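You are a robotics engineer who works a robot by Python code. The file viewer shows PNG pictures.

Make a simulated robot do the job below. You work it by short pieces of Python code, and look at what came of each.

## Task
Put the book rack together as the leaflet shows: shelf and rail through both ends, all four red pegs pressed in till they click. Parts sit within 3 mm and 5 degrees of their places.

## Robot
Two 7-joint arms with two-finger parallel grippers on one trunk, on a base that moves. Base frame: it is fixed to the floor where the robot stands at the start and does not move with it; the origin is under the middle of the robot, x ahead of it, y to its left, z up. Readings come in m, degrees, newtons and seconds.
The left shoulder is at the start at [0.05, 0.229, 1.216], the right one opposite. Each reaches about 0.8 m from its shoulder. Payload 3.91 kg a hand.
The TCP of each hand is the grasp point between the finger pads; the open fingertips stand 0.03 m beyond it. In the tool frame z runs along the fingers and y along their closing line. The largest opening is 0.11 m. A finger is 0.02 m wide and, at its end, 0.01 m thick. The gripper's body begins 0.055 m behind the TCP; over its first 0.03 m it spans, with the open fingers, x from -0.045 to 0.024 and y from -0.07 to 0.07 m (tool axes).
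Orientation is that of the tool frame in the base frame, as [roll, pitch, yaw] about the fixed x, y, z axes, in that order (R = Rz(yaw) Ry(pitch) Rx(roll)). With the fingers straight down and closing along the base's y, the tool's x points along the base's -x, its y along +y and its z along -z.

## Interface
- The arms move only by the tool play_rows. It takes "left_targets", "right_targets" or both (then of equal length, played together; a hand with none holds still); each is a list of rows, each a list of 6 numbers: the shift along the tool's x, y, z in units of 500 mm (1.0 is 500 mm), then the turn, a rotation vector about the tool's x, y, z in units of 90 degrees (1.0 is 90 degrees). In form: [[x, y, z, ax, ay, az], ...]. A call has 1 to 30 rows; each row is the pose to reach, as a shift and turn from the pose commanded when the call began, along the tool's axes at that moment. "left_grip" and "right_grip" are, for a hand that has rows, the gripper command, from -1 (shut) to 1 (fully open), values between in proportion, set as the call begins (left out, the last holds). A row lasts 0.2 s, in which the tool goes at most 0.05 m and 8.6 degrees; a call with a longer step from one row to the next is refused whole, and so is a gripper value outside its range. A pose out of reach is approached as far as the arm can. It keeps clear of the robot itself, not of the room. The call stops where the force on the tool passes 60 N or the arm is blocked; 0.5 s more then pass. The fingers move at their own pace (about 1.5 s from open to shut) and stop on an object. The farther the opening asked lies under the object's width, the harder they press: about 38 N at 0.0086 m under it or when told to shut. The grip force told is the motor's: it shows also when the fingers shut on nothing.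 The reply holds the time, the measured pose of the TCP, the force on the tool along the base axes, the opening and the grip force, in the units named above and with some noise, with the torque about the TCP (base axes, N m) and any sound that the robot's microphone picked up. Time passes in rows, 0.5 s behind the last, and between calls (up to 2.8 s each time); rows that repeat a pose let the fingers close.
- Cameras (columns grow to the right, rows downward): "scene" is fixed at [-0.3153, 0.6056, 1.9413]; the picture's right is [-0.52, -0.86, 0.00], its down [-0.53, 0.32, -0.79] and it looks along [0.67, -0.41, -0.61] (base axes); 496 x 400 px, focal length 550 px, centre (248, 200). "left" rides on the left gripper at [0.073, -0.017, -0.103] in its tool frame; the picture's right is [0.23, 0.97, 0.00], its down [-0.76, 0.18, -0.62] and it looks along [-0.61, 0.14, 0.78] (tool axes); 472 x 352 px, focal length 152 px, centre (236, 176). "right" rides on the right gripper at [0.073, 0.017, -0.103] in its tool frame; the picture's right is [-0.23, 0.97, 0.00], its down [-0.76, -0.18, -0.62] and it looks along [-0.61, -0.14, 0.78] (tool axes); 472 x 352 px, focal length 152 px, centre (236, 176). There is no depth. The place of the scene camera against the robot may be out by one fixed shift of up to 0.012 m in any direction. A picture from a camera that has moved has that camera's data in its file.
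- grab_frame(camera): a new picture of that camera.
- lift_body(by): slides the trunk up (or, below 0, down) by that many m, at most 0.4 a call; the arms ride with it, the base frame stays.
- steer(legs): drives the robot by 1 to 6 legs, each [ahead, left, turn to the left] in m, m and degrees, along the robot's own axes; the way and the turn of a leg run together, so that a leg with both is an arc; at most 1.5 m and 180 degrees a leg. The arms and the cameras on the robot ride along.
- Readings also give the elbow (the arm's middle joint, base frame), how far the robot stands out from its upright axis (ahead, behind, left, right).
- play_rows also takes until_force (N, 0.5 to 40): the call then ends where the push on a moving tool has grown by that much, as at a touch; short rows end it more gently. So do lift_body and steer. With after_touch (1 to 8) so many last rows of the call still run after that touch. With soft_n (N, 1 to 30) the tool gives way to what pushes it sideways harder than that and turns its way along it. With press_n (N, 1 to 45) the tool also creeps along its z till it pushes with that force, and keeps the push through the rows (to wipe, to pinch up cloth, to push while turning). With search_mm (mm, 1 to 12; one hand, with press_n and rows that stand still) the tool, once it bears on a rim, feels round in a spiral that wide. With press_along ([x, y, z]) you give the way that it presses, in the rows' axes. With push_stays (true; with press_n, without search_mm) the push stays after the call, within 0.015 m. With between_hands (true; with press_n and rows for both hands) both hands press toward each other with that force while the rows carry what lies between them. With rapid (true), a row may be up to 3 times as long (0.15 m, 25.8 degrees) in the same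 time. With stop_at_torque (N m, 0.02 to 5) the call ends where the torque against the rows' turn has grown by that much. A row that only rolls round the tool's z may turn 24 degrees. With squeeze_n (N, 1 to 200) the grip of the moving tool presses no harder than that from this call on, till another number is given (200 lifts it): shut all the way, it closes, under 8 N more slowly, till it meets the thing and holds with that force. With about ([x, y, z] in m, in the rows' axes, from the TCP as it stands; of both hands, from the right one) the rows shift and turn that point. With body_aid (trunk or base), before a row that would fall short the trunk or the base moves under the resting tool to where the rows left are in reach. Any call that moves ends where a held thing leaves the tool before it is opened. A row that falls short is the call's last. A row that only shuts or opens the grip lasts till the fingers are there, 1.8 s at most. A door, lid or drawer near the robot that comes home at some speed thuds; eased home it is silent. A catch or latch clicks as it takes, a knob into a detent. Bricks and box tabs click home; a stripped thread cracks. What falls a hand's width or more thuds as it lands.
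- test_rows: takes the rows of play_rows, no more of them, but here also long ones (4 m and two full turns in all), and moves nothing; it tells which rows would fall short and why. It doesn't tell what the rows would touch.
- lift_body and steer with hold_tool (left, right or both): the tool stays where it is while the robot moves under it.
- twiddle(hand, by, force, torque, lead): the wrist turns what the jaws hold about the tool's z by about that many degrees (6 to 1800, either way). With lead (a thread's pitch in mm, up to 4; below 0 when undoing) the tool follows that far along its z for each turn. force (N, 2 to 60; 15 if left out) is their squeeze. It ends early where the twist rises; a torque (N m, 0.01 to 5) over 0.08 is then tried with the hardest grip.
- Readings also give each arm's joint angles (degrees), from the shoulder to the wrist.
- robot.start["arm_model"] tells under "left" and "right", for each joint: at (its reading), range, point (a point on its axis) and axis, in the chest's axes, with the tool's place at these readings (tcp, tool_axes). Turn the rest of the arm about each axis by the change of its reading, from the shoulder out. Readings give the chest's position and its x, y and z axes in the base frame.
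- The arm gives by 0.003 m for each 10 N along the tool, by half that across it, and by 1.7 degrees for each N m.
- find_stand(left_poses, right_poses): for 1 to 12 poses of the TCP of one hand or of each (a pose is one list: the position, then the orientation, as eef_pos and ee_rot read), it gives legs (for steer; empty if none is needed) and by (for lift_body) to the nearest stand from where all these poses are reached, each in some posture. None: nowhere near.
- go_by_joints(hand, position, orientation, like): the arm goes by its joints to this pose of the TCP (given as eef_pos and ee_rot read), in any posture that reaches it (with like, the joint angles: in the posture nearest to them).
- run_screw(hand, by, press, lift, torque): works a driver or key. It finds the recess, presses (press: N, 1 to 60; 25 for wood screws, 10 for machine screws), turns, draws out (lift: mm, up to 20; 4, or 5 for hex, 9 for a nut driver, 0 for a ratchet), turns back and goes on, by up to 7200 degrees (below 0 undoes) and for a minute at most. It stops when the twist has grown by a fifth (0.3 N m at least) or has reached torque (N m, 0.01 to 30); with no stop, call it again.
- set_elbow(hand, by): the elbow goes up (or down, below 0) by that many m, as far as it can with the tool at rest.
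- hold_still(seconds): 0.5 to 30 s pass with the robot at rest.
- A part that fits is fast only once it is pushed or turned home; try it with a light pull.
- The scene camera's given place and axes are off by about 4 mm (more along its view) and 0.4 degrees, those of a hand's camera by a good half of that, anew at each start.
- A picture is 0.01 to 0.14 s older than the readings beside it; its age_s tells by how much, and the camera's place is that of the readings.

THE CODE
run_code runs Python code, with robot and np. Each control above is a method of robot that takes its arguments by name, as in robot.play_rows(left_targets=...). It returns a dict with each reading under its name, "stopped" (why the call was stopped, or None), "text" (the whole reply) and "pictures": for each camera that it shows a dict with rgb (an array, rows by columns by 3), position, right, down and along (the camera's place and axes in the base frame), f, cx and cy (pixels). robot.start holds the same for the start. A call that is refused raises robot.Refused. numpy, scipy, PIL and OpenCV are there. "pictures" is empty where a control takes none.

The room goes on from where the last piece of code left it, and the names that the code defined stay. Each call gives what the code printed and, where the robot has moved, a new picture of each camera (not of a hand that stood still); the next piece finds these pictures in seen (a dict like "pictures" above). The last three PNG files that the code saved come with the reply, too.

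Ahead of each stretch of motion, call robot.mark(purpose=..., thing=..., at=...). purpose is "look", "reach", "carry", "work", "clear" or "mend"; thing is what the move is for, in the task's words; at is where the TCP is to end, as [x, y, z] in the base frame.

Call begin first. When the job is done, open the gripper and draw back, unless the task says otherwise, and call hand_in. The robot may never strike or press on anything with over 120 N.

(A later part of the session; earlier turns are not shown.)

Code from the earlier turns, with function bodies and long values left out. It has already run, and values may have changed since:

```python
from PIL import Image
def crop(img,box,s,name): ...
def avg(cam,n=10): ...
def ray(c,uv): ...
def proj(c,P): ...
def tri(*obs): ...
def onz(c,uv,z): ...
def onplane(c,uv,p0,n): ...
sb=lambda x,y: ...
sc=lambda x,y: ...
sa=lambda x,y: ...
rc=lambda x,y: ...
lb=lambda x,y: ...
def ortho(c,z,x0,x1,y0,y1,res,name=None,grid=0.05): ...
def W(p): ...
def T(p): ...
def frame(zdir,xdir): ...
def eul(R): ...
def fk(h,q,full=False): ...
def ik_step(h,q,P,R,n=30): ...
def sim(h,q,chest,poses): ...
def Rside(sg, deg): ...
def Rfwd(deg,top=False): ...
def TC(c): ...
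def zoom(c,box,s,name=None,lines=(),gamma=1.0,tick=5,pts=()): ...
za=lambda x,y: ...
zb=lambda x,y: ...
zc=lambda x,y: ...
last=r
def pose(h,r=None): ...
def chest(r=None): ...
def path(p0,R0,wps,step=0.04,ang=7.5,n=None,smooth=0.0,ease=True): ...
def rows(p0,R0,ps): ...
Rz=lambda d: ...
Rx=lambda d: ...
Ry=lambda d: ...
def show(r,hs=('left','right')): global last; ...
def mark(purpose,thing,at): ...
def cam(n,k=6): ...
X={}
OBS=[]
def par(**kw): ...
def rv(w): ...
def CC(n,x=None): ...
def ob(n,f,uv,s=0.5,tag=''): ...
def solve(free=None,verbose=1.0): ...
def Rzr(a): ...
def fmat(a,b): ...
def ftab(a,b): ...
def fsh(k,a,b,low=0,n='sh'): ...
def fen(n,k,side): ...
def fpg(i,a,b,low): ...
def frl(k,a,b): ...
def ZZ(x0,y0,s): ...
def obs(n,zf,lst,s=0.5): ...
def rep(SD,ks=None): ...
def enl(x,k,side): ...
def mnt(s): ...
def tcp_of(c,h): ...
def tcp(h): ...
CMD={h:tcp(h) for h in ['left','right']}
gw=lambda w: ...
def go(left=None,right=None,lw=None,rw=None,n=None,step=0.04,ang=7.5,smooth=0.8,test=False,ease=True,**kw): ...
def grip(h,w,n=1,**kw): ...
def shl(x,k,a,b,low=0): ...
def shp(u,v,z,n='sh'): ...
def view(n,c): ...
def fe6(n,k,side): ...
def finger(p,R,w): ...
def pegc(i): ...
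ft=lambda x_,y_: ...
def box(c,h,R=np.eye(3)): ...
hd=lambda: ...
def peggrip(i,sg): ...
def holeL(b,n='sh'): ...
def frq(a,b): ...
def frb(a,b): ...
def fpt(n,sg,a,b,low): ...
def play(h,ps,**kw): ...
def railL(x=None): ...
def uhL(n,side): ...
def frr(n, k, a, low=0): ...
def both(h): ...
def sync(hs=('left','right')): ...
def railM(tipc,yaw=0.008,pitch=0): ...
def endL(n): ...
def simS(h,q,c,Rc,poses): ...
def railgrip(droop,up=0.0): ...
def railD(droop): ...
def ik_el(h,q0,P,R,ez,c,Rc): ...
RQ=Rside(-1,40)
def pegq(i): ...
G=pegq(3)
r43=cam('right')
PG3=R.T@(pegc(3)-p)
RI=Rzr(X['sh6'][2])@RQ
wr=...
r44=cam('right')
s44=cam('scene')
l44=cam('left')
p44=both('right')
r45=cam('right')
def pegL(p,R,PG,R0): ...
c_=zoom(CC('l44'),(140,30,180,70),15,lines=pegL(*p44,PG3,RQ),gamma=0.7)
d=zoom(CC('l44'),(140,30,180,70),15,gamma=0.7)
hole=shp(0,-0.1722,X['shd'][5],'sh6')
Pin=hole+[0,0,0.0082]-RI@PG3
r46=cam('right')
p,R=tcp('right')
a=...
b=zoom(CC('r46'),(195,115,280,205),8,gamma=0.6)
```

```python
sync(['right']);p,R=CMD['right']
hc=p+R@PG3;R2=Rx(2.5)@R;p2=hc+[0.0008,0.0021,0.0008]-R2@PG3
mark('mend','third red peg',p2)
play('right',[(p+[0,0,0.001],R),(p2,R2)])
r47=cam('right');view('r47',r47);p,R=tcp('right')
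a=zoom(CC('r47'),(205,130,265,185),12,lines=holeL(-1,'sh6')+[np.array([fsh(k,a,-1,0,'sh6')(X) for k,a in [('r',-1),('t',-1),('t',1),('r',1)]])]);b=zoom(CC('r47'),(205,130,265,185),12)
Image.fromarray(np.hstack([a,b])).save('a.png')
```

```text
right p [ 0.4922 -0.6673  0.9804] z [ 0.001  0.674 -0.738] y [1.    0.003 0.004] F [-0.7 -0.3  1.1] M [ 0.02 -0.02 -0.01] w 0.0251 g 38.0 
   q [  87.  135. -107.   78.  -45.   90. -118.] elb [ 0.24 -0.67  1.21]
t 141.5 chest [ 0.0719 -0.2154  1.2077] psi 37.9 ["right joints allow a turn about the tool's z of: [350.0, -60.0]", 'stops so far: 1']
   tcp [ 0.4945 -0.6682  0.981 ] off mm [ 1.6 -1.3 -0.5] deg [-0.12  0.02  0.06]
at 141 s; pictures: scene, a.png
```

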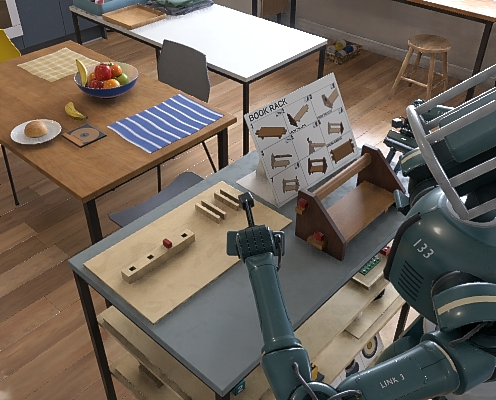

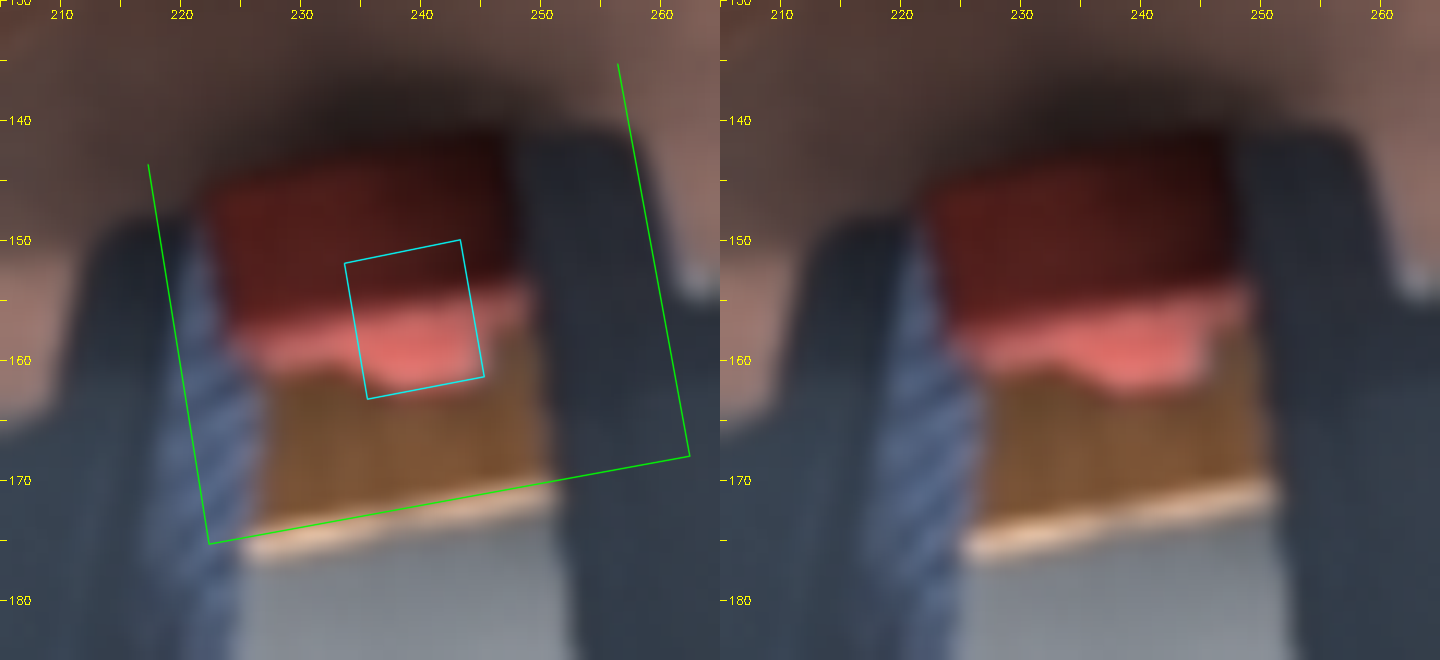

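```python
p,R=CMD['right'];p1=p+[0,0.0013,0]
mark('work','third red peg',p1+[0,0,-0.027])
play('right',[(p1+[0,0,-d],R) for d in [0,.001,.0025,.005,.008,.011,.014,.016]],until_force=6)
r47=cam('right');view('r47',r47)
a=zoom(CC('r47'),(205,130,265,185),12,lines=holeL(-1,'sh6')+[np.array([fsh(k,a,-1,0,'sh6')(X) for k,a in [('r',-1),('t',-1),('t',1),('r',1)]])]);b=zoom(CC('r47'),(205,130,265,185),12)
Image.fromarray(np.hstack([a,b])).save('a.png')
```

```text
right p [ 0.4928 -0.6661  0.9645] z [-0.001  0.676 -0.737] y [1.    0.005 0.004] F [-0.5 -1.8  3. ] M [0.01 0.03 0.01] w 0.0251 g 38.0 
   q [  89.  134. -110.   77.  -45.   88. -119.] elb [ 0.24 -0.68  1.2 ]
t 143.4 chest [ 0.0715 -0.2152  1.2078] psi 37.9 ["right joints allow a turn about the tool's z of: [340.0, -60.0]", 'stops so far: 1']
   tcp [ 0.4939 -0.6653  0.9644] off mm [ 1.   0.3 -1.1] deg [-0.07  0.1   0.23]
at 143 s; pictures: scene, right, a.png
```

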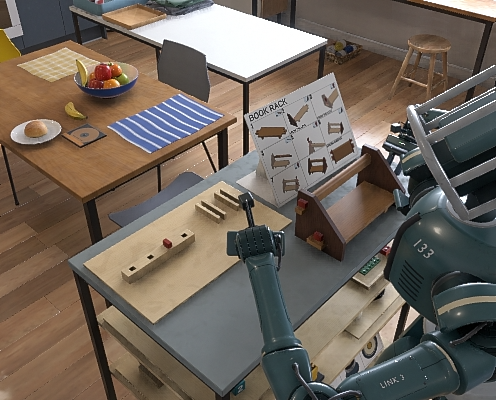

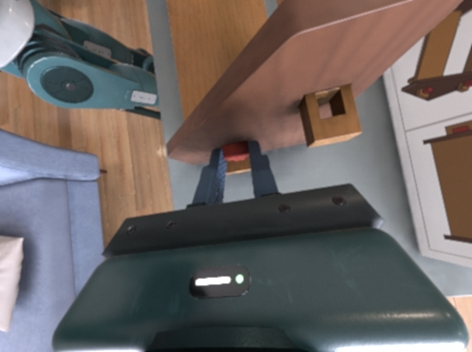

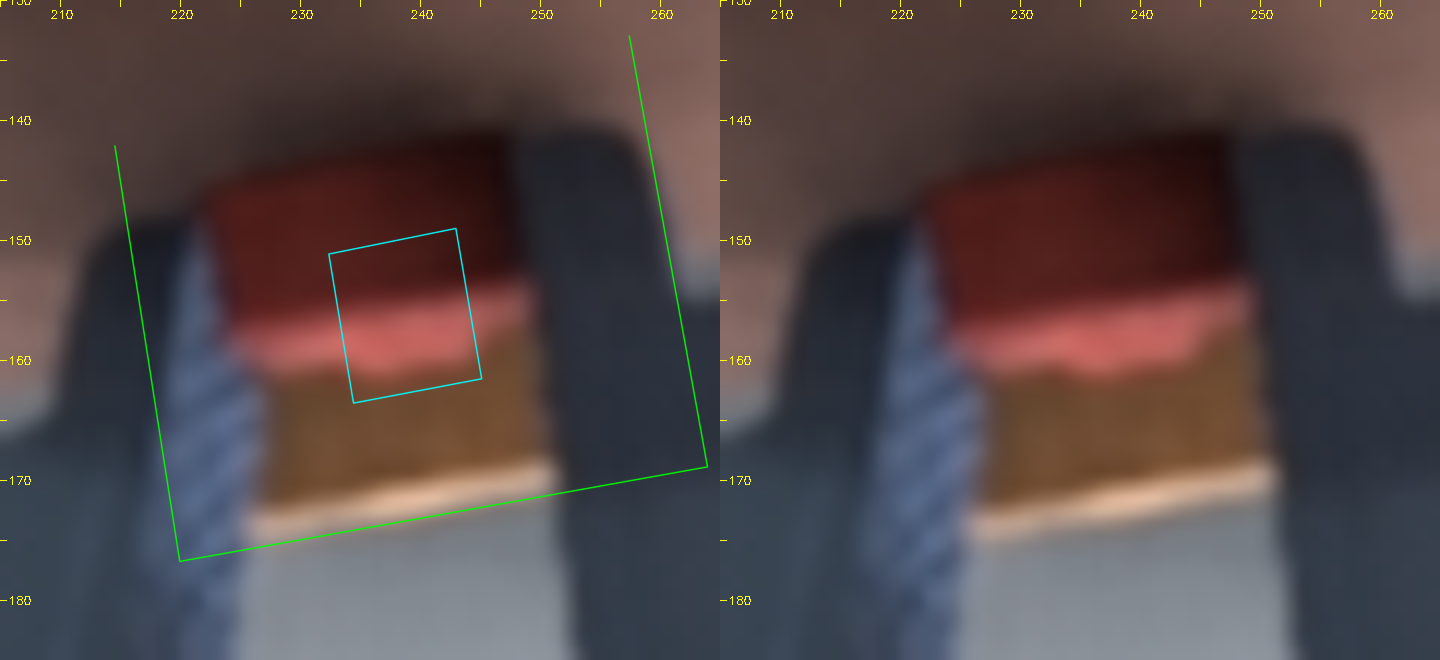

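```python
p,R=CMD['right'];print(p)
play('right',[(p+[0,-0.0008,-d],R) for d in [.002,.004,.006,.008,.010,.012,.014,.016,.0175]],until_force=22)
r48=cam('right');view('r48',r48)
a=zoom(CC('r48'),(205,130,265,185),12,lines=holeL(-1,'sh6')+[np.array([fsh(k,a,-1,0,'sh6')(X) for k,a in [('r',-1),('t',-1),('t',1),('r',1)]])]);b=zoom(CC('r48'),(205,130,265,185),12)
Image.fromarray(np.hstack([a,b])).save('a.png')
```

```text
[ 0.4929 -0.6656  0.9655]
right p [ 0.4919 -0.6657  0.9535] z [-0.     0.682 -0.731] y [1.    0.006 0.005] F [-1.  -2.5 19.7] M [0.23 0.13 0.03] w 0.0251 g 38.1 
   q [  90.  133. -112.   75.  -45.   88. -120.] elb [ 0.24 -0.67  1.2 ]
t 145.5 chest [ 0.0705 -0.2141  1.2068] psi 37.9 ["right joints allow a turn about the tool's z of: [340.0, -60.0]", 'heard: snap', 'stops so far: 1']
   tcp [ 0.4924 -0.6652  0.9541] off mm [-0.5  1.2  6.1] deg [ 0.49 -0.15  0.16]
at 146 s; pictures: scene, right, a.png
```

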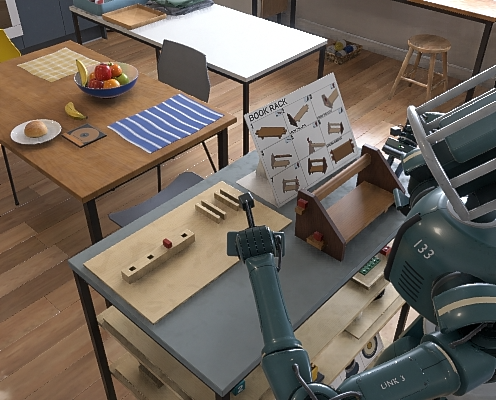

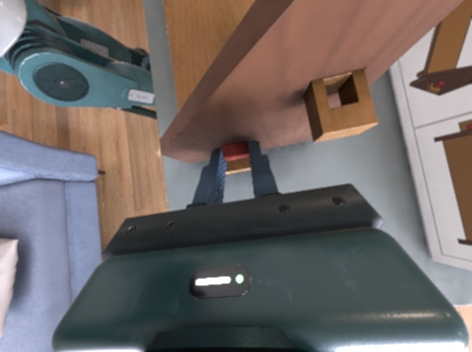

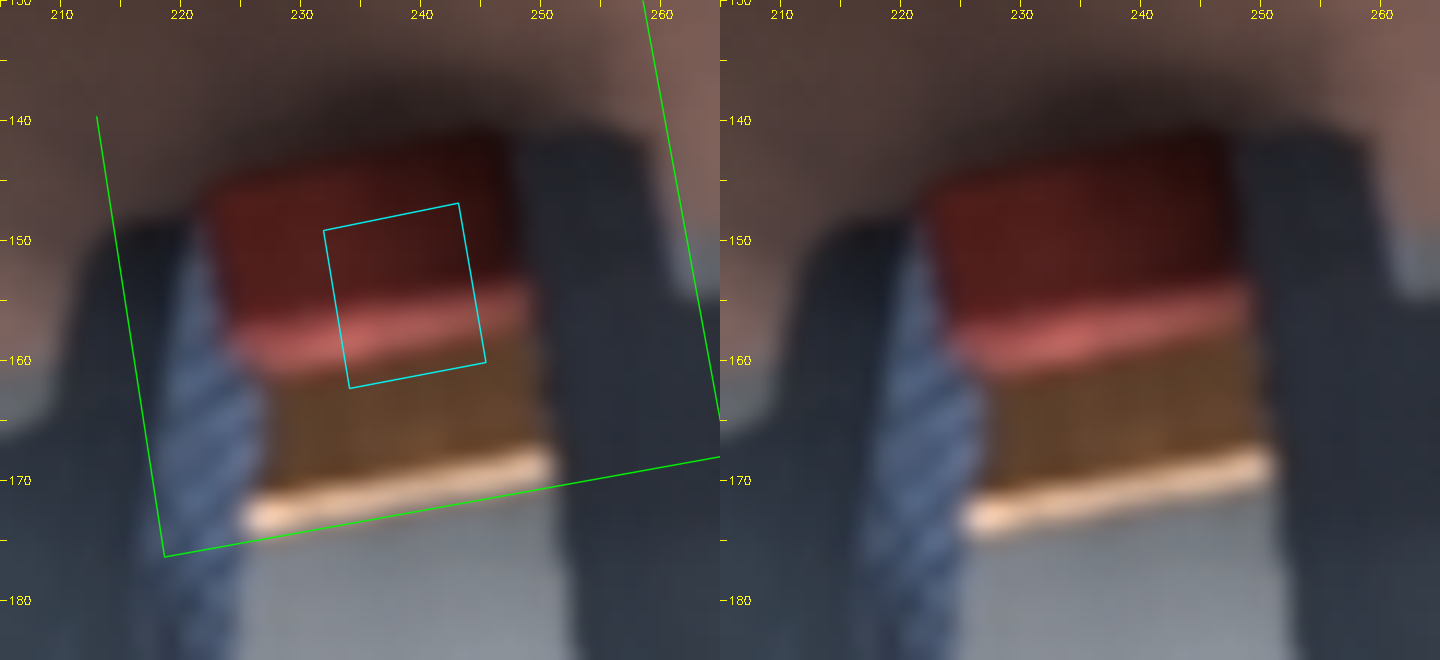

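```python
p,R=CMD['right']
play('right',[(p+[0,0,d],R) for d in [.003,.006,.0078]],until_force=25)
r49=cam('right');view('r49',r49)
zoom(CC('r49'),(205,130,265,185),12,'a.png');zoom(CC('r49'),(295,60,390,150),11,'b.png',gamma=0.7);
```

```text
right p [ 0.4923 -0.6657  0.9536] z [-0.001  0.676 -0.737] y [1.    0.005 0.003] F [0.6 2.3 0.2] M [-0.01  0.03  0.01] w 0.0251 g 38.0 
   q [  90.  134. -112.   76.  -45.   88. -120.] elb [ 0.24 -0.67  1.2 ]
t 146.4 chest [ 0.0708 -0.2152  1.2073] psi 37.9 ["right joints allow a turn about the tool's z of: [340.0, -60.0]", 'stops so far: 1']
   tcp [ 0.4922 -0.666   0.9536] off mm [-0.7  0.4 -2.2] deg [-0.07  0.08  0.1 ]
at 146 s; pictures: scene, a.png, b.png
```

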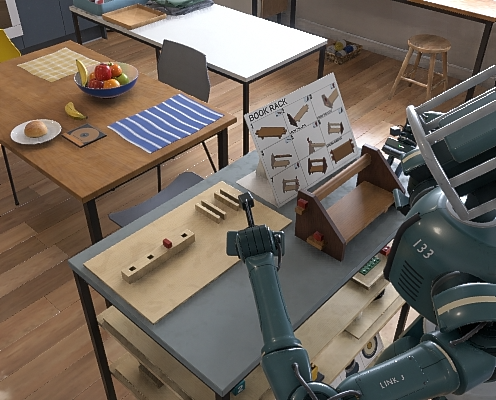

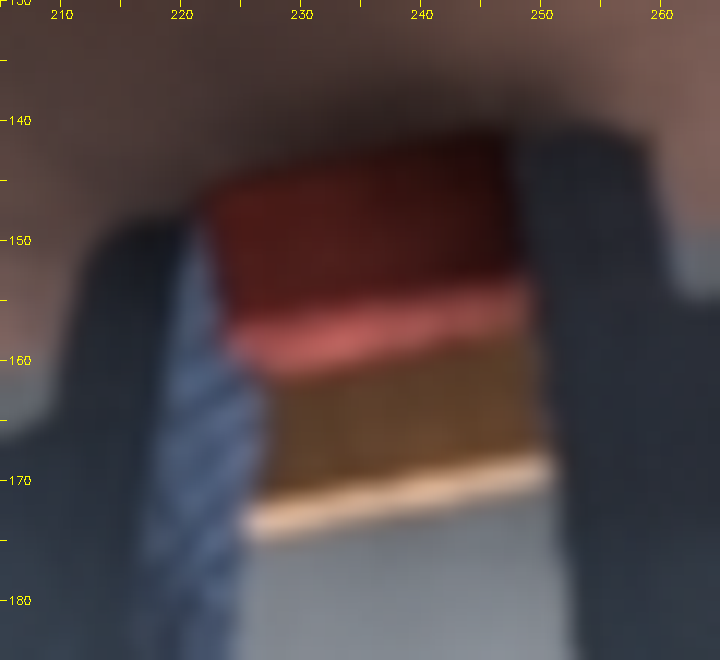

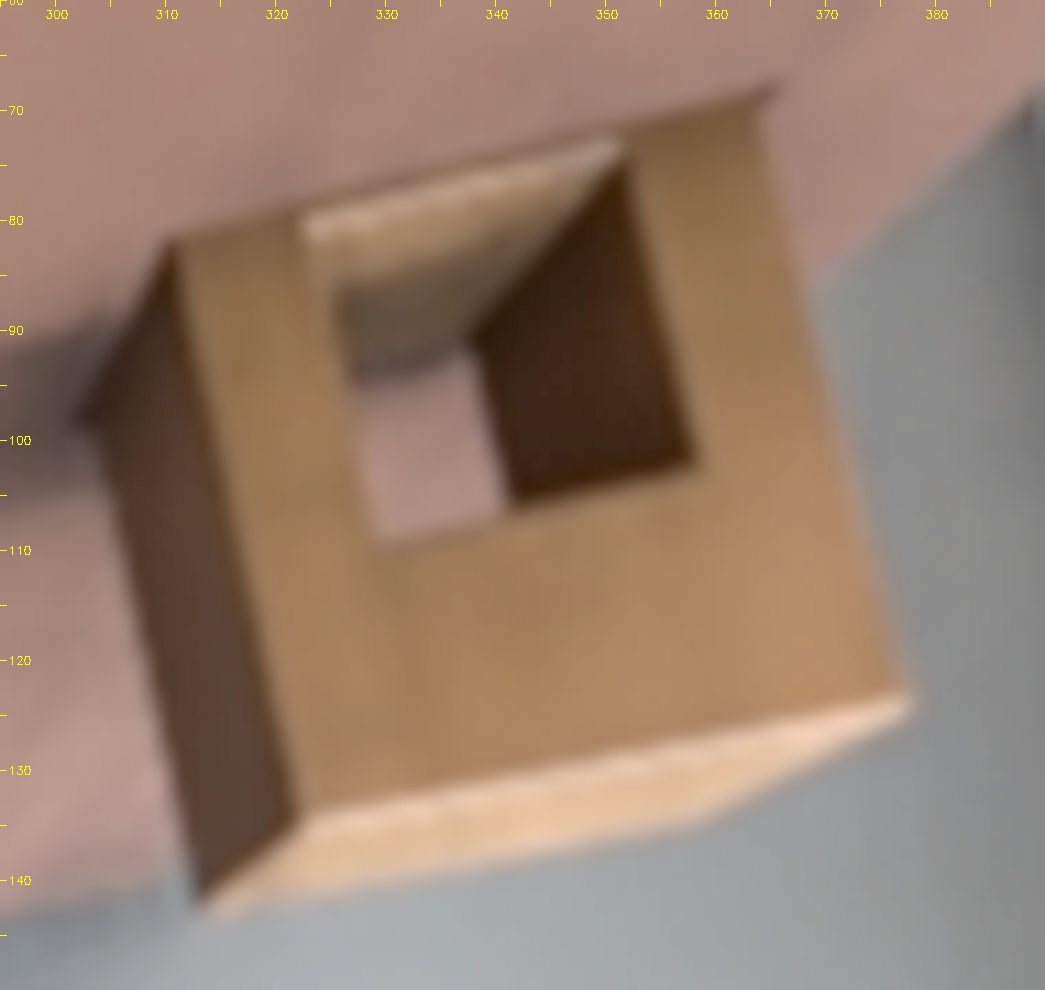

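```python
par(t49=([0.5547,-0.6625,0.9972,0,0,0.004],[.002,.002,.001,.003,.01,.004]))
obs('r49',ZZ(295,60,11),[(frr('t49','t',-1),(303,822)),(frr('t49','t',1),(918,692)),(frr('t49','t',-1,1),(197,922)),(frr('t49','t',1,1),(708,824)),(frr('t49','q',(-1,1)),(373,547)),(frr('t49','q',(1,1)),(705,468)),(frr('t49','q',(-1,-1)),(300,222)),(frr('t49','q',(1,-1)),(627,137))],0.6)
SD=solve(['t49','v_r49'],9);rep(SD,['t49']);holeU=frr('t49','q',(0,0))(X);print(holeU)
for n,f,uv,s,t in OBS[-8:]: print((proj(CC(n),f(X))-uv).round(1),end='; ')
p,R=CMD['right']
play('right',[(p+[0,0.0007,0.0015],R)])
r50=cam('right');view('r50',r50)
zoom(CC('r50'),(205,130,265,185),12,'a.png');
```

```text
t49 [ 0.5534 -0.6633  0.9982 -0.0002 -0.      0.0045] +- [0.0006 0.0005 0.0006 0.0029 0.0082 0.0036]
[ 0.5533 -0.6441  1.0046]
[-0.4  0.9]; [0.2 1.3]; [-0.2 -0.8]; [ 0.6 -1.2]; [ 1. -1.]; [-0.8 -0.1]; [ 1.  -0.1]; [-0.9  0.7]; right p [ 0.4927 -0.6654  0.9535] z [-0.002  0.672 -0.741] y [1.    0.006 0.003] F [ 0.4  0.1 -3.4] M [-0.13 -0.02  0.  ] w 0.0251 g 38.4 
   q [  90.  134. -112.   76.  -45.   87. -120.] elb [ 0.24 -0.67  1.2 ]
t 147.0 chest [ 0.0709 -0.2154  1.2075] psi 37.9 ["right joints allow a turn about the tool's z of: [340.0, -60.0]", 'stops so far: 1']
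   tcp [ 0.4936 -0.6656  0.9534] off mm [ 0.7  0.1 -3.9] deg [-0.32  0.1   0.03]
at 147 s; pictures: scene, a.png
```

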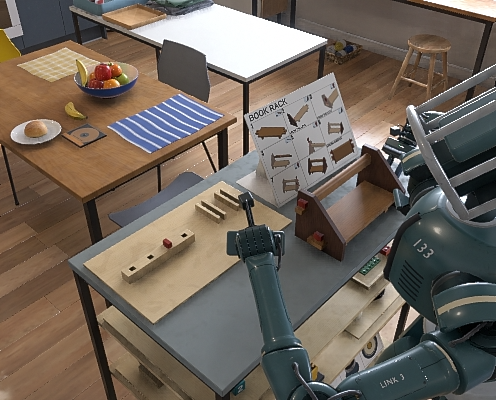

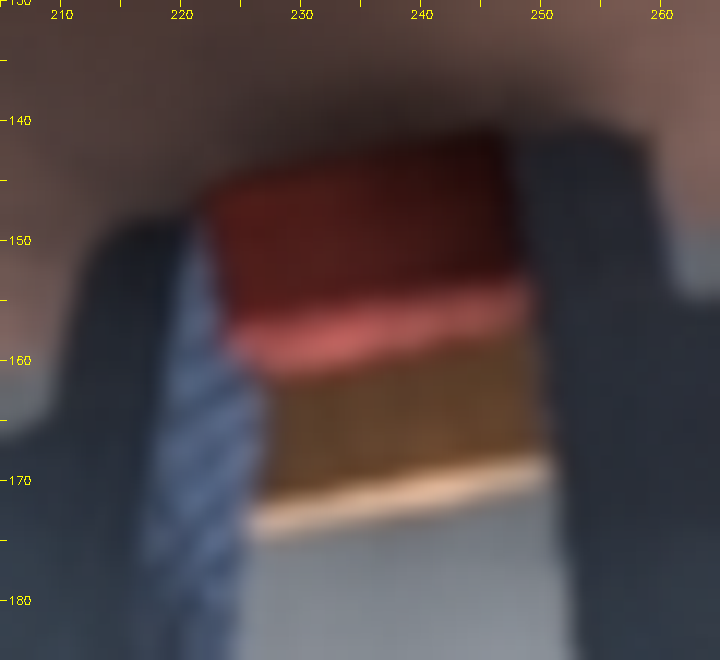

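```python
p,R=CMD['right']
mark('clear','third red peg',p+[0,-0.03,0.06])
go(right=[(p+[0,-0.0003,-0.0013],R)],rw=0.046,n=2)
sync(['right']);p,R=CMD['right']
G=pegq(2)
mark('reach','fourth red peg',G)
go(right=[(p+[0,-0.022,0.035],R),([0.51,-0.71,1.105],RQ),([0.63,-0.38,1.10],RQ),([0.745,-0.10,1.045],RQ),(G+[-0.003,-0.006,0.042],RQ),(G+[0,-0.001,0.018],RQ)],step=0.038,smooth=0.7)
r51=cam('right');view('r51',r51)
a=zoom(CC('r51'),(195,110,285,195),8,lines=box(pegc(2),hd())+finger(*tcp('right'),0.0458));b=zoom(CC('r51'),(195,110,285,195),8)
Image.fromarray(np.hstack([a,b])).save('a.png');l51=cam('left');zoom(l51,(200,0,440,140),5,'b.png');
```

```text
right p [ 0.4927 -0.6656  0.9537] z [-0.002  0.672 -0.741] y [1.    0.006 0.003] F [-0.8  0.3 -0.4] M [-0.01  0.    0.  ] w 0.0456 g 0.1 
   q [  90.  134. -112.   76.  -45.   87. -120.] elb [ 0.24 -0.67  1.2 ]
t 148.1 chest [ 0.0708 -0.2153  1.2075] psi 37.9 ["right joints allow a turn about the tool's z of: [340.0, -60.0]", 'stops so far: 1']
   right tcp [ 0.4935 -0.6657  0.9537] off mm [ 0.6  0.3 -2.3] deg [-0.31  0.09  0.03]
right p [ 0.779  -0.0231  0.9699] z [-0.002  0.647 -0.763] y [1.    0.004 0.001] F [-0.3  0.3  0.9] M [-0.01  0.04  0.  ] w 0.0456 g 0.1 
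   q [ 71.  35. -65.  44. -79.  62. -55.] elb [ 0.55 -0.34  1.13]
t 153.8 chest [ 0.0707 -0.2153  1.2069] psi 37.9 ["right joints allow a turn about the tool's z of: [230.0, -110.0]", 'stops so far: 1']
   right tcp [ 0.7797 -0.0226  0.9717] off mm [0.6 1.  5.8] deg [ 0.39 -0.04  0.28]
at 154 s; pictures: scene, right, a.png, b.png
```

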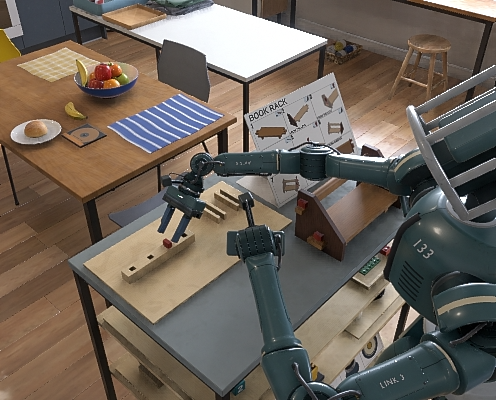

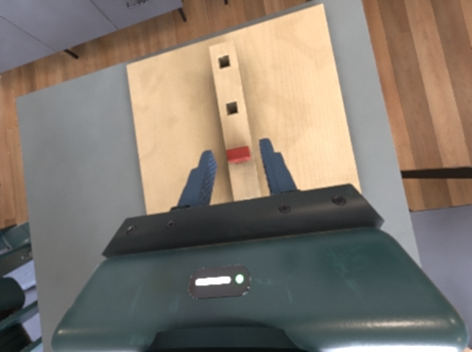

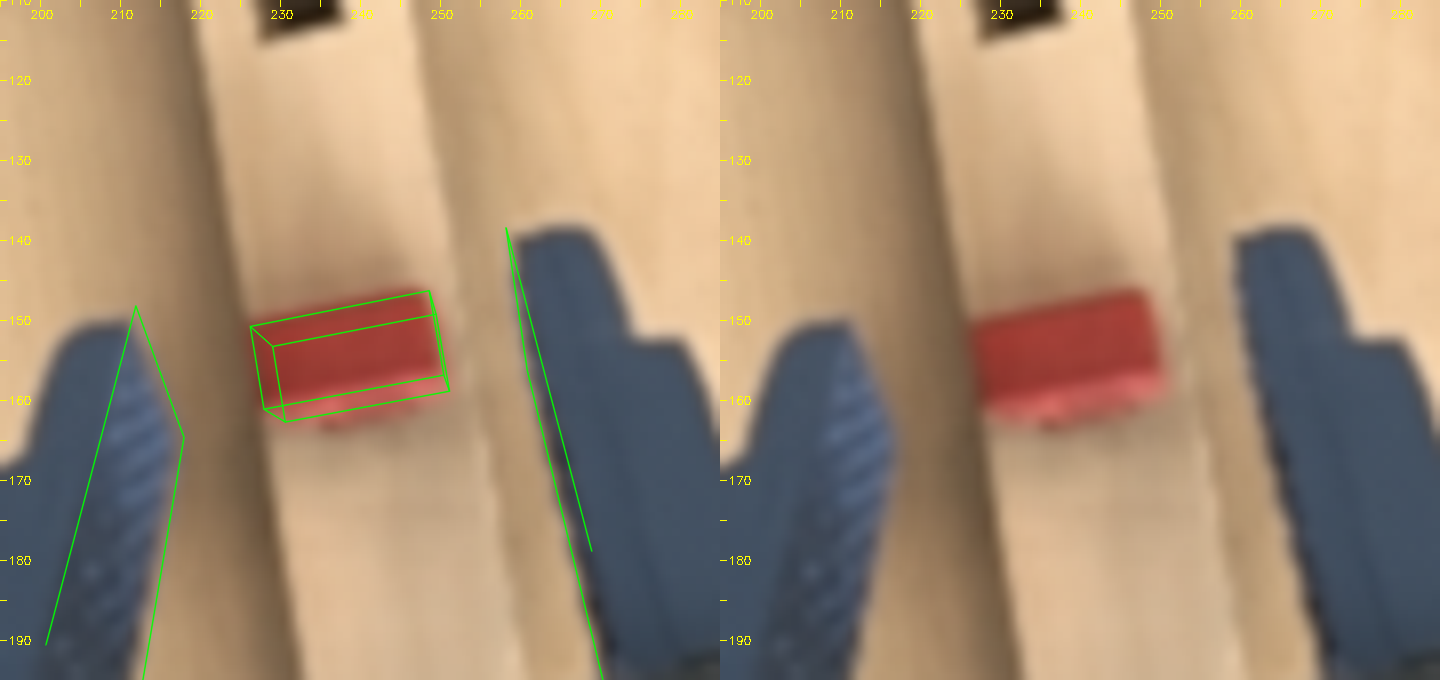

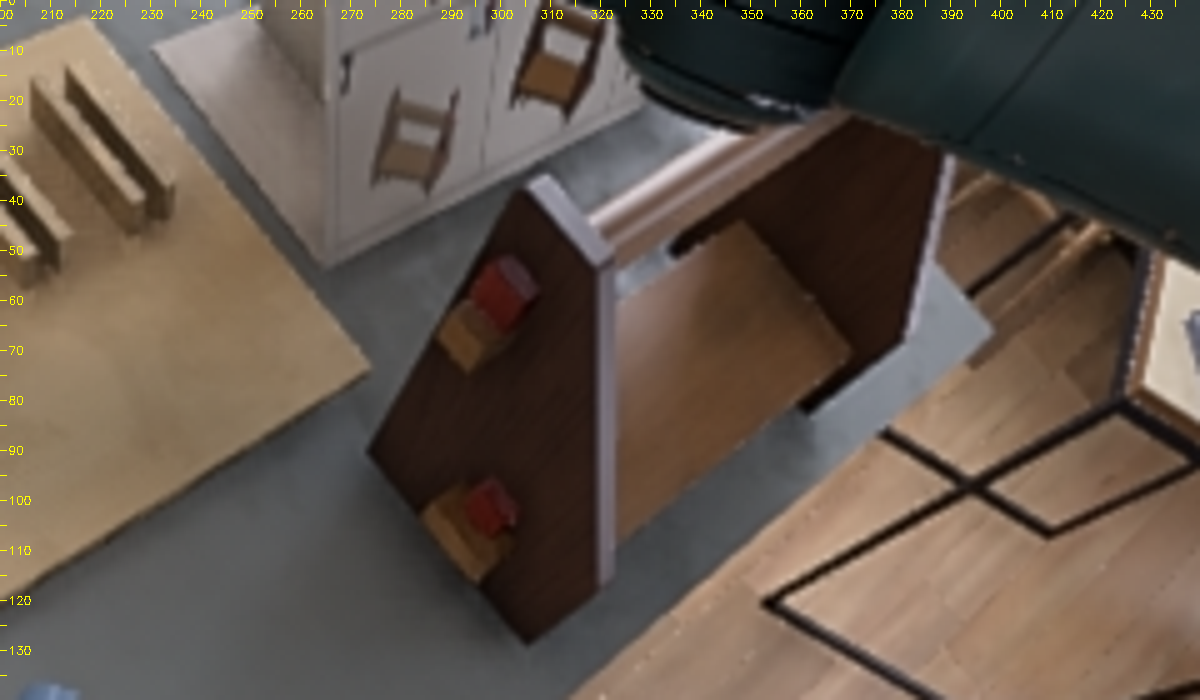

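```python
sync(['right'])
go(right=[(G,RQ)],step=0.008,until_force=6)
assert not last['stopped']
grip('right',0)
sync(['right']);p,R=CMD['right'];print(p)
assert 0.022<last['right_width']<0.027
PG4=R.T@(pegc(2)-p);PG4[1]=0;print(PG4)
RI=Rzr(0.0045)@RQ
Pin=np.r_[holeU[:2],1.004+0.0082]-RI@PG4
wr=[(p+[-0.01,-0.01,0.065],R),([0.745,-0.12,1.065],RI),([0.65,-0.38,1.115],RI),(Pin+[0.008,-0.035,0.082],RI),(Pin+[0,-0.005,0.04],RI)]
mark('carry','fourth red peg',Pin+[0,0,0.04])
go(right=[(p+[0,0,0.033],R)],step=0.011)
s52=cam('scene');view('s52',s52);l52=cam('left');view('l52',l52);p52=both('right')
if not last['stopped']: go(right=wr,step=0.038,smooth=0.6)
r53=cam('right');view('r53',r53)
p,R=tcp('right')
rl_=lambda n:[(np.array([frr(n,'q',a)(X) for a in [(1,1),(1,-1),(-1,-1),(-1,1),(1,1)]]),(0,255,255)),np.array([frr(n,k,a)(X) for k,a in [('r',-1),('t',-1),('t',1),('r',1)]])]
a=zoom(CC('r53'),(205,125,265,185),12,lines=rl_('t49'));b=zoom(CC('r53'),(205,125,265,185),12)
Image.fromarray(np.hstack([a,b])).save('a.png')
c_=zoom(CC('l52'),(120,38,160,78),15,lines=pegL(*p52,PG4,RQ),gamma=0.7);d=zoom(CC('l52'),(120,38,160,78),15,gamma=0.7)
Image.fromarray(np.hstack([c_,d])).save('b.png')
```

```text
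right p [ 0.7787 -0.0237  0.9462] z [ 0.004  0.648 -0.762] y [ 1.    -0.005  0.001] F [-0.  -0.5  0.9] M [0.01 0.01 0.  ] w 0.0456 g 0.0 
   q [ 69.  35. -65.  43. -78.  60. -56.] elb [ 0.55 -0.34  1.12]
t 155.2 chest [ 0.0708 -0.2153  1.2069] psi 37.9 ["right joints allow a turn about the tool's z of: [230.0, -110.0]", 'stops so far: 1']
   right tcp [ 0.7812 -0.0244  0.9468] off mm [ 2.1 -1.8 -1. ] deg [ 0.33 -0.05 -0.27]
right p [ 0.7792 -0.024   0.9461] z [ 0.003  0.64  -0.768] y [ 1.    -0.005 -0.   ] F [-1.3  0.7  0.6] M [ 0.01  0.01 -0.02] w 0.0249 g 38.2 
   q [ 69.  34. -65.  43. -79.  60. -56.] elb [ 0.55 -0.34  1.12]
t 155.9 chest [ 0.0708 -0.2153  1.2069] psi 37.9 ["right joints allow a turn about the tool's z of: [230.0, -110.0]", 'stops so far: 1']
[ 0.7797 -0.0244  0.9467]
[0.0033 0.     0.0314]
right p [ 0.7782 -0.0256  0.9813] z [ 0.005  0.64  -0.768] y [ 1.    -0.006  0.001] F [-0.4  1.2 -0.3] M [-0.02  0.03 -0.02] w 0.0249 g 37.9 
   q [ 72.  36. -65.  46. -79.  63. -53.] elb [ 0.55 -0.34  1.13]
t 157.3 chest [ 0.0708 -0.2153  1.2069] psi 37.9 ["right joints allow a turn about the tool's z of: [230.0, -120.0]", 'stops so far: 1']
   right tcp [ 0.7813 -0.0237  0.9802] off mm [1.7 0.7 0.5] deg [-0.02 -0.04 -0.1 ]
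right p [ 0.5528 -0.6711  1.0724] z [-0.     0.644 -0.765] y [ 1. -0. -0.] F [-0.2 -0.  -0.3] M [-0.03  0.02  0.02] w 0.0249 g 37.9 
   q [  75.  127.  -89.   70.  -40.   97. -110.] elb [ 0.28 -0.67  1.25]
t 162.4 chest [ 0.0705 -0.2163  1.2085] psi 37.9 ["right joints allow a turn about the tool's z of: [340.0, -70.0]", 'stops so far: 1']
   right tcp [ 0.552  -0.6713  1.073 ] off mm [-1.4  0.6 -1.2] deg [ 0.15  0.14 -0.29]
at 162 s; pictures: scene, right, a.png, b.png
```

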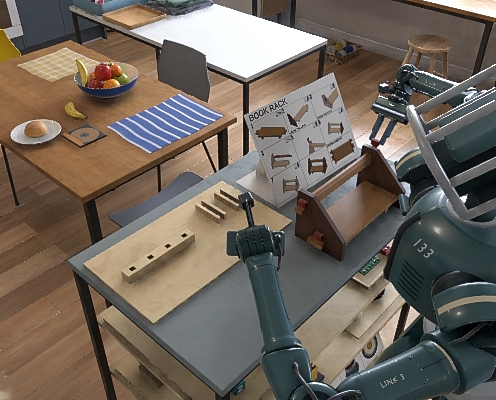

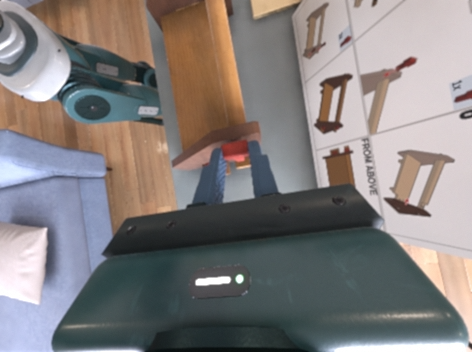

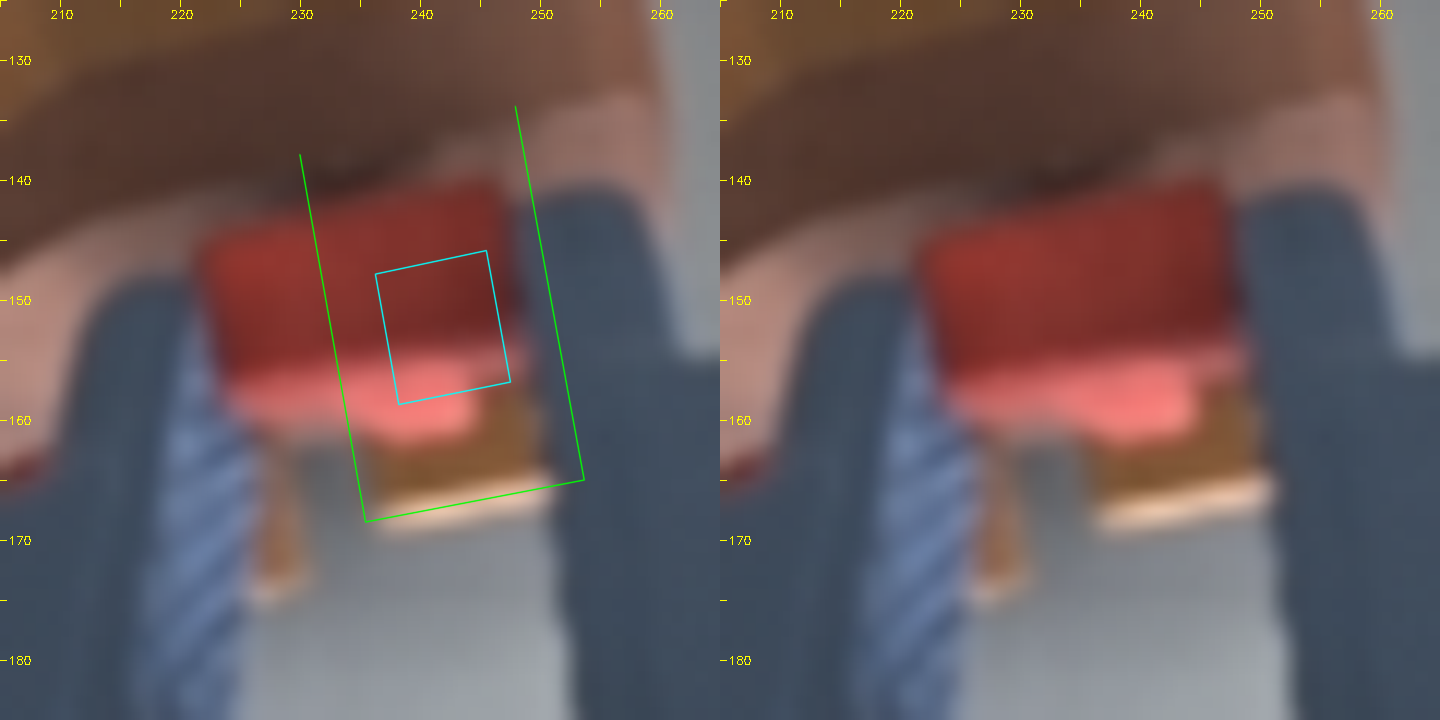

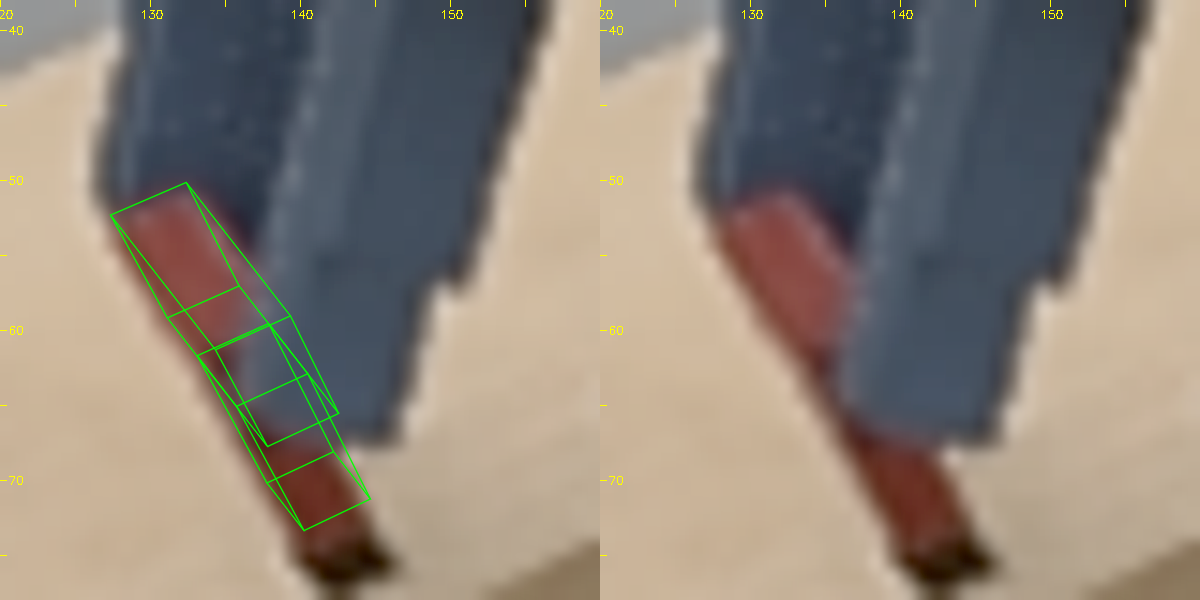

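```python
c=CC('r53');p,R=tcp('right')
tipo=onz(c,(240.3,161.5),p[2]-0.058);edge=onz(c,(243,166.3),1.004);cor=onz(c,(236,167.6),1.004)
tgt=np.array([cor[0]+0.012,edge[1]+0.0119+0.0008,1.004+0.002]);print(tipo,edge,cor,tgt)
TIP=R.T@(tipo-p);print(TIP)
CMD['right']=(p,R)
R2=Rx(1.5)@Rz(0.25)@R;TIP[1]=0.5*TIP[1];p2=tgt-R2@TIP;print(p2-p)
mark('work','fourth red peg',p2+[0,0,-0.029])
go(right=[(p2,R2)],n=3,until_force=5)
r54=cam('right');view('r54',r54)
a=zoom(CC('r54'),(205,125,265,185),12,lines=rl_('t49'));b=zoom(CC('r54'),(205,125,265,185),12)
Image.fromarray(np.hstack([a,b])).save('a.png')
```

```text
[ 0.5502 -0.6569  1.015 ] [ 0.5515 -0.6623  1.004 ] [ 0.5422 -0.6622  1.004 ] [ 0.5542 -0.6496  1.006 ]
[-0.0264 -0.0016  0.0536]
[ 0.0032  0.0058 -0.0094]
right p [ 0.5554 -0.6652  1.0637] z [-0.008  0.664 -0.748] y [ 1.     0.01  -0.001] F [-0.5  0.5  0.2] M [-0.01  0.   -0.01] w 0.0249 g 38.1 
   q [  78.  126.  -91.   70.  -40.   97. -110.] elb [ 0.28 -0.67  1.24]
t 163.3 chest [ 0.0705 -0.2163  1.2084] psi 37.9 ["right joints allow a turn about the tool's z of: [340.0, -70.0]", 'stops so far: 1']
   right tcp [ 0.5558 -0.6653  1.0624] off mm [ 0.6  0.1 -1.3] deg [ 0.05 -0.15  0.16]
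at 163 s; pictures: scene, right, a.png
```

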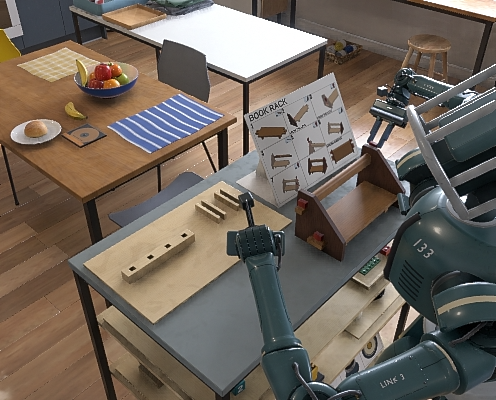

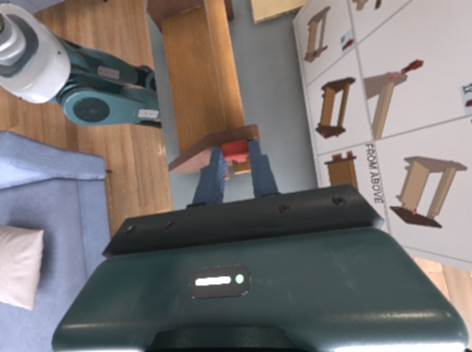

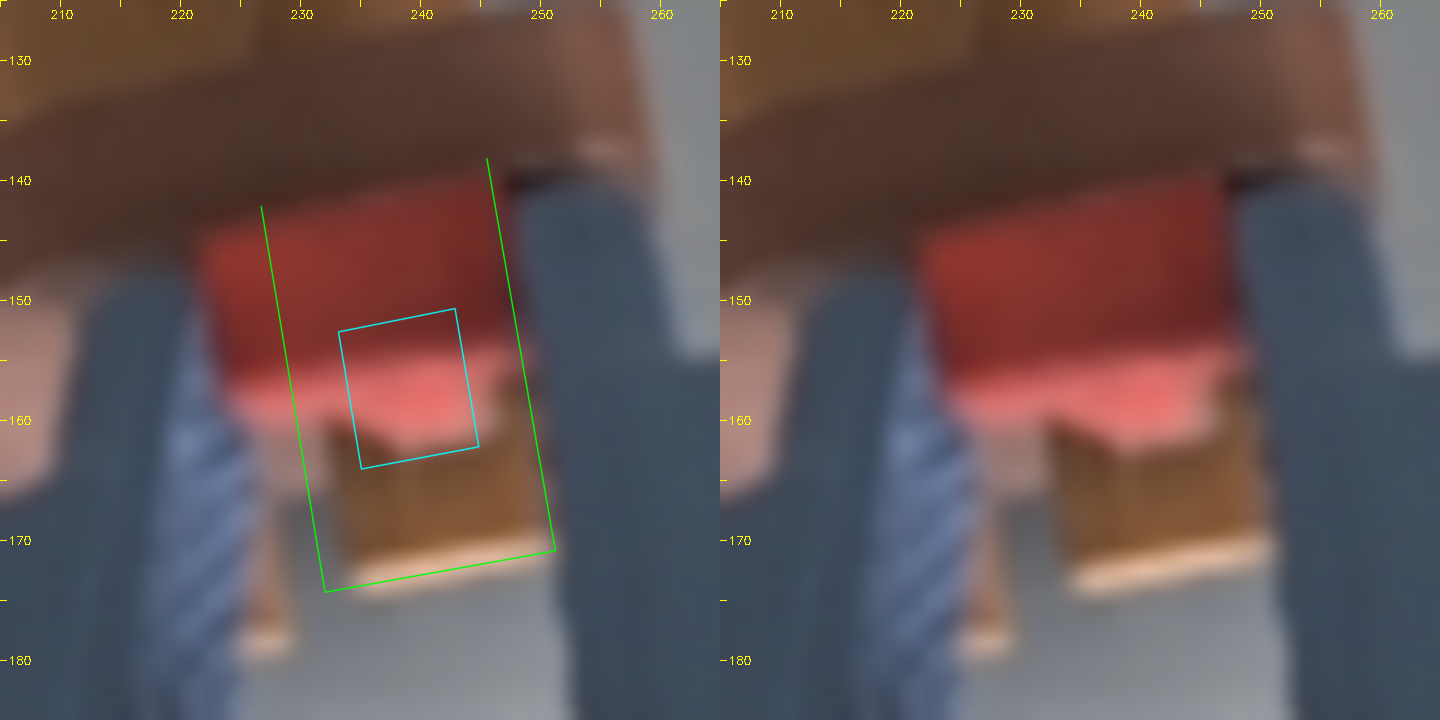

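```python
p,R=CMD['right']
play('right',[(p+[0.0004,dv,-d],R) for dv,d in [(.0003,.001),(.0003,.0025),(.0003,.0045),(0,.007),(-.0003,.010),(-.0006,.013),(-.0008,.016)]],until_force=6)
r55=cam('right');view('r55',r55)
a=zoom(CC('r55'),(205,125,265,185),12,lines=rl_('t49'));b=zoom(CC('r55'),(205,125,265,185),12)
Image.fromarray(np.hstack([a,b])).save('a.png')
```

```text
right p [ 0.556  -0.6654  1.0487] z [-0.006  0.664 -0.748] y [1.    0.011 0.001] F [-0.8 -0.5  2.8] M [0.06 0.02 0.  ] w 0.0249 g 37.9 
   q [  79.  126.  -94.   69.  -40.   96. -112.] elb [ 0.29 -0.67  1.24]
t 165.2 chest [ 0.0701 -0.2161  1.2084] psi 37.9 ["right joints allow a turn about the tool's z of: [340.0, -70.0]", 'stops so far: 1']
   tcp [ 0.5563 -0.6653  1.0486] off mm [0.7 0.9 1. ] deg [ 0.04 -0.26  0.4 ]
at 165 s; pictures: scene, right, a.png
```

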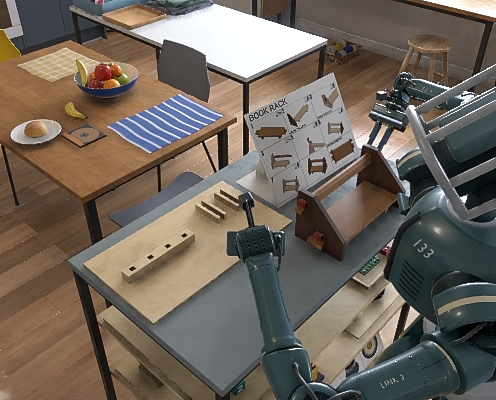

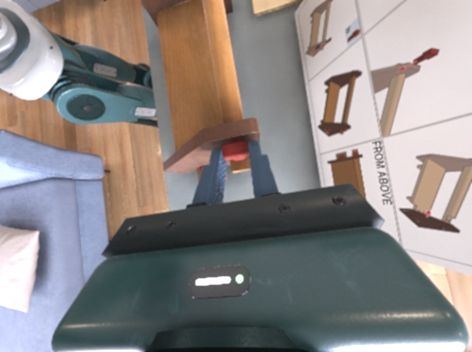

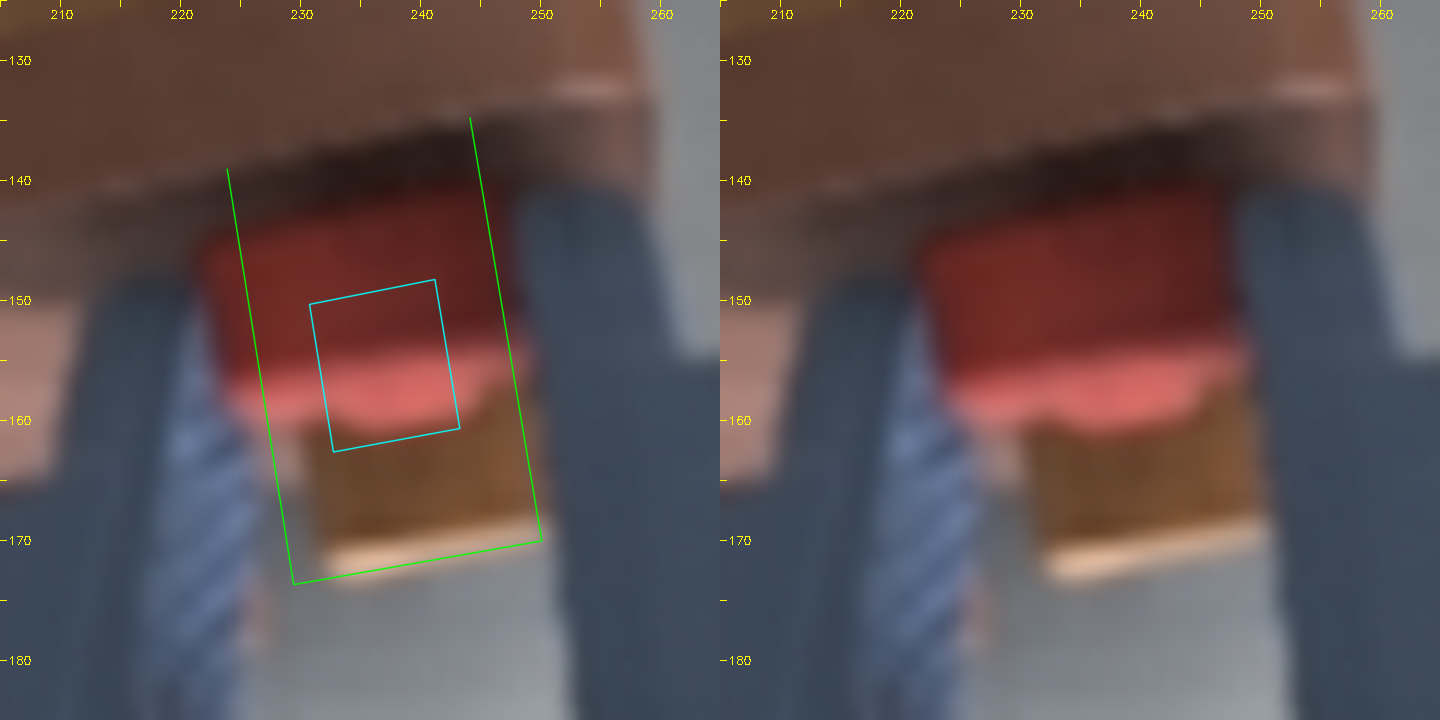

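```python
p,R=CMD['right']
play('right',[(p+[0,-0.0003,-d],R) for d in [.002,.004,.006,.008,.010,.012,.014,.016,.018]],until_force=22)
r56=cam('right');view('r56',r56)
a=zoom(CC('r56'),(205,125,265,185),12,lines=rl_('t49'));b=zoom(CC('r56'),(205,125,265,185),12)
Image.fromarray(np.hstack([a,b])).save('a.png')
```

```text
right p [ 0.5557 -0.6662  1.0346] z [-0.004  0.67  -0.742] y [1.    0.01  0.004] F [-2.   0.9 11.3] M [0.2  0.08 0.  ] w 0.0249 g 38.1 
   q [  80.  125.  -97.   68.  -40.   95. -114.] elb [ 0.29 -0.67  1.23]
t 167.3 chest [ 0.0698 -0.2149  1.2069] psi 37.9 ["right joints allow a turn about the tool's z of: [330.0, -70.0]", 'heard: snap', 'stops so far: 1']
   tcp [ 0.5557 -0.6656  1.0347] off mm [0.2 1.  5.1] deg [ 0.31 -0.2   0.4 ]
at 167 s; pictures: scene, right, a.png
```

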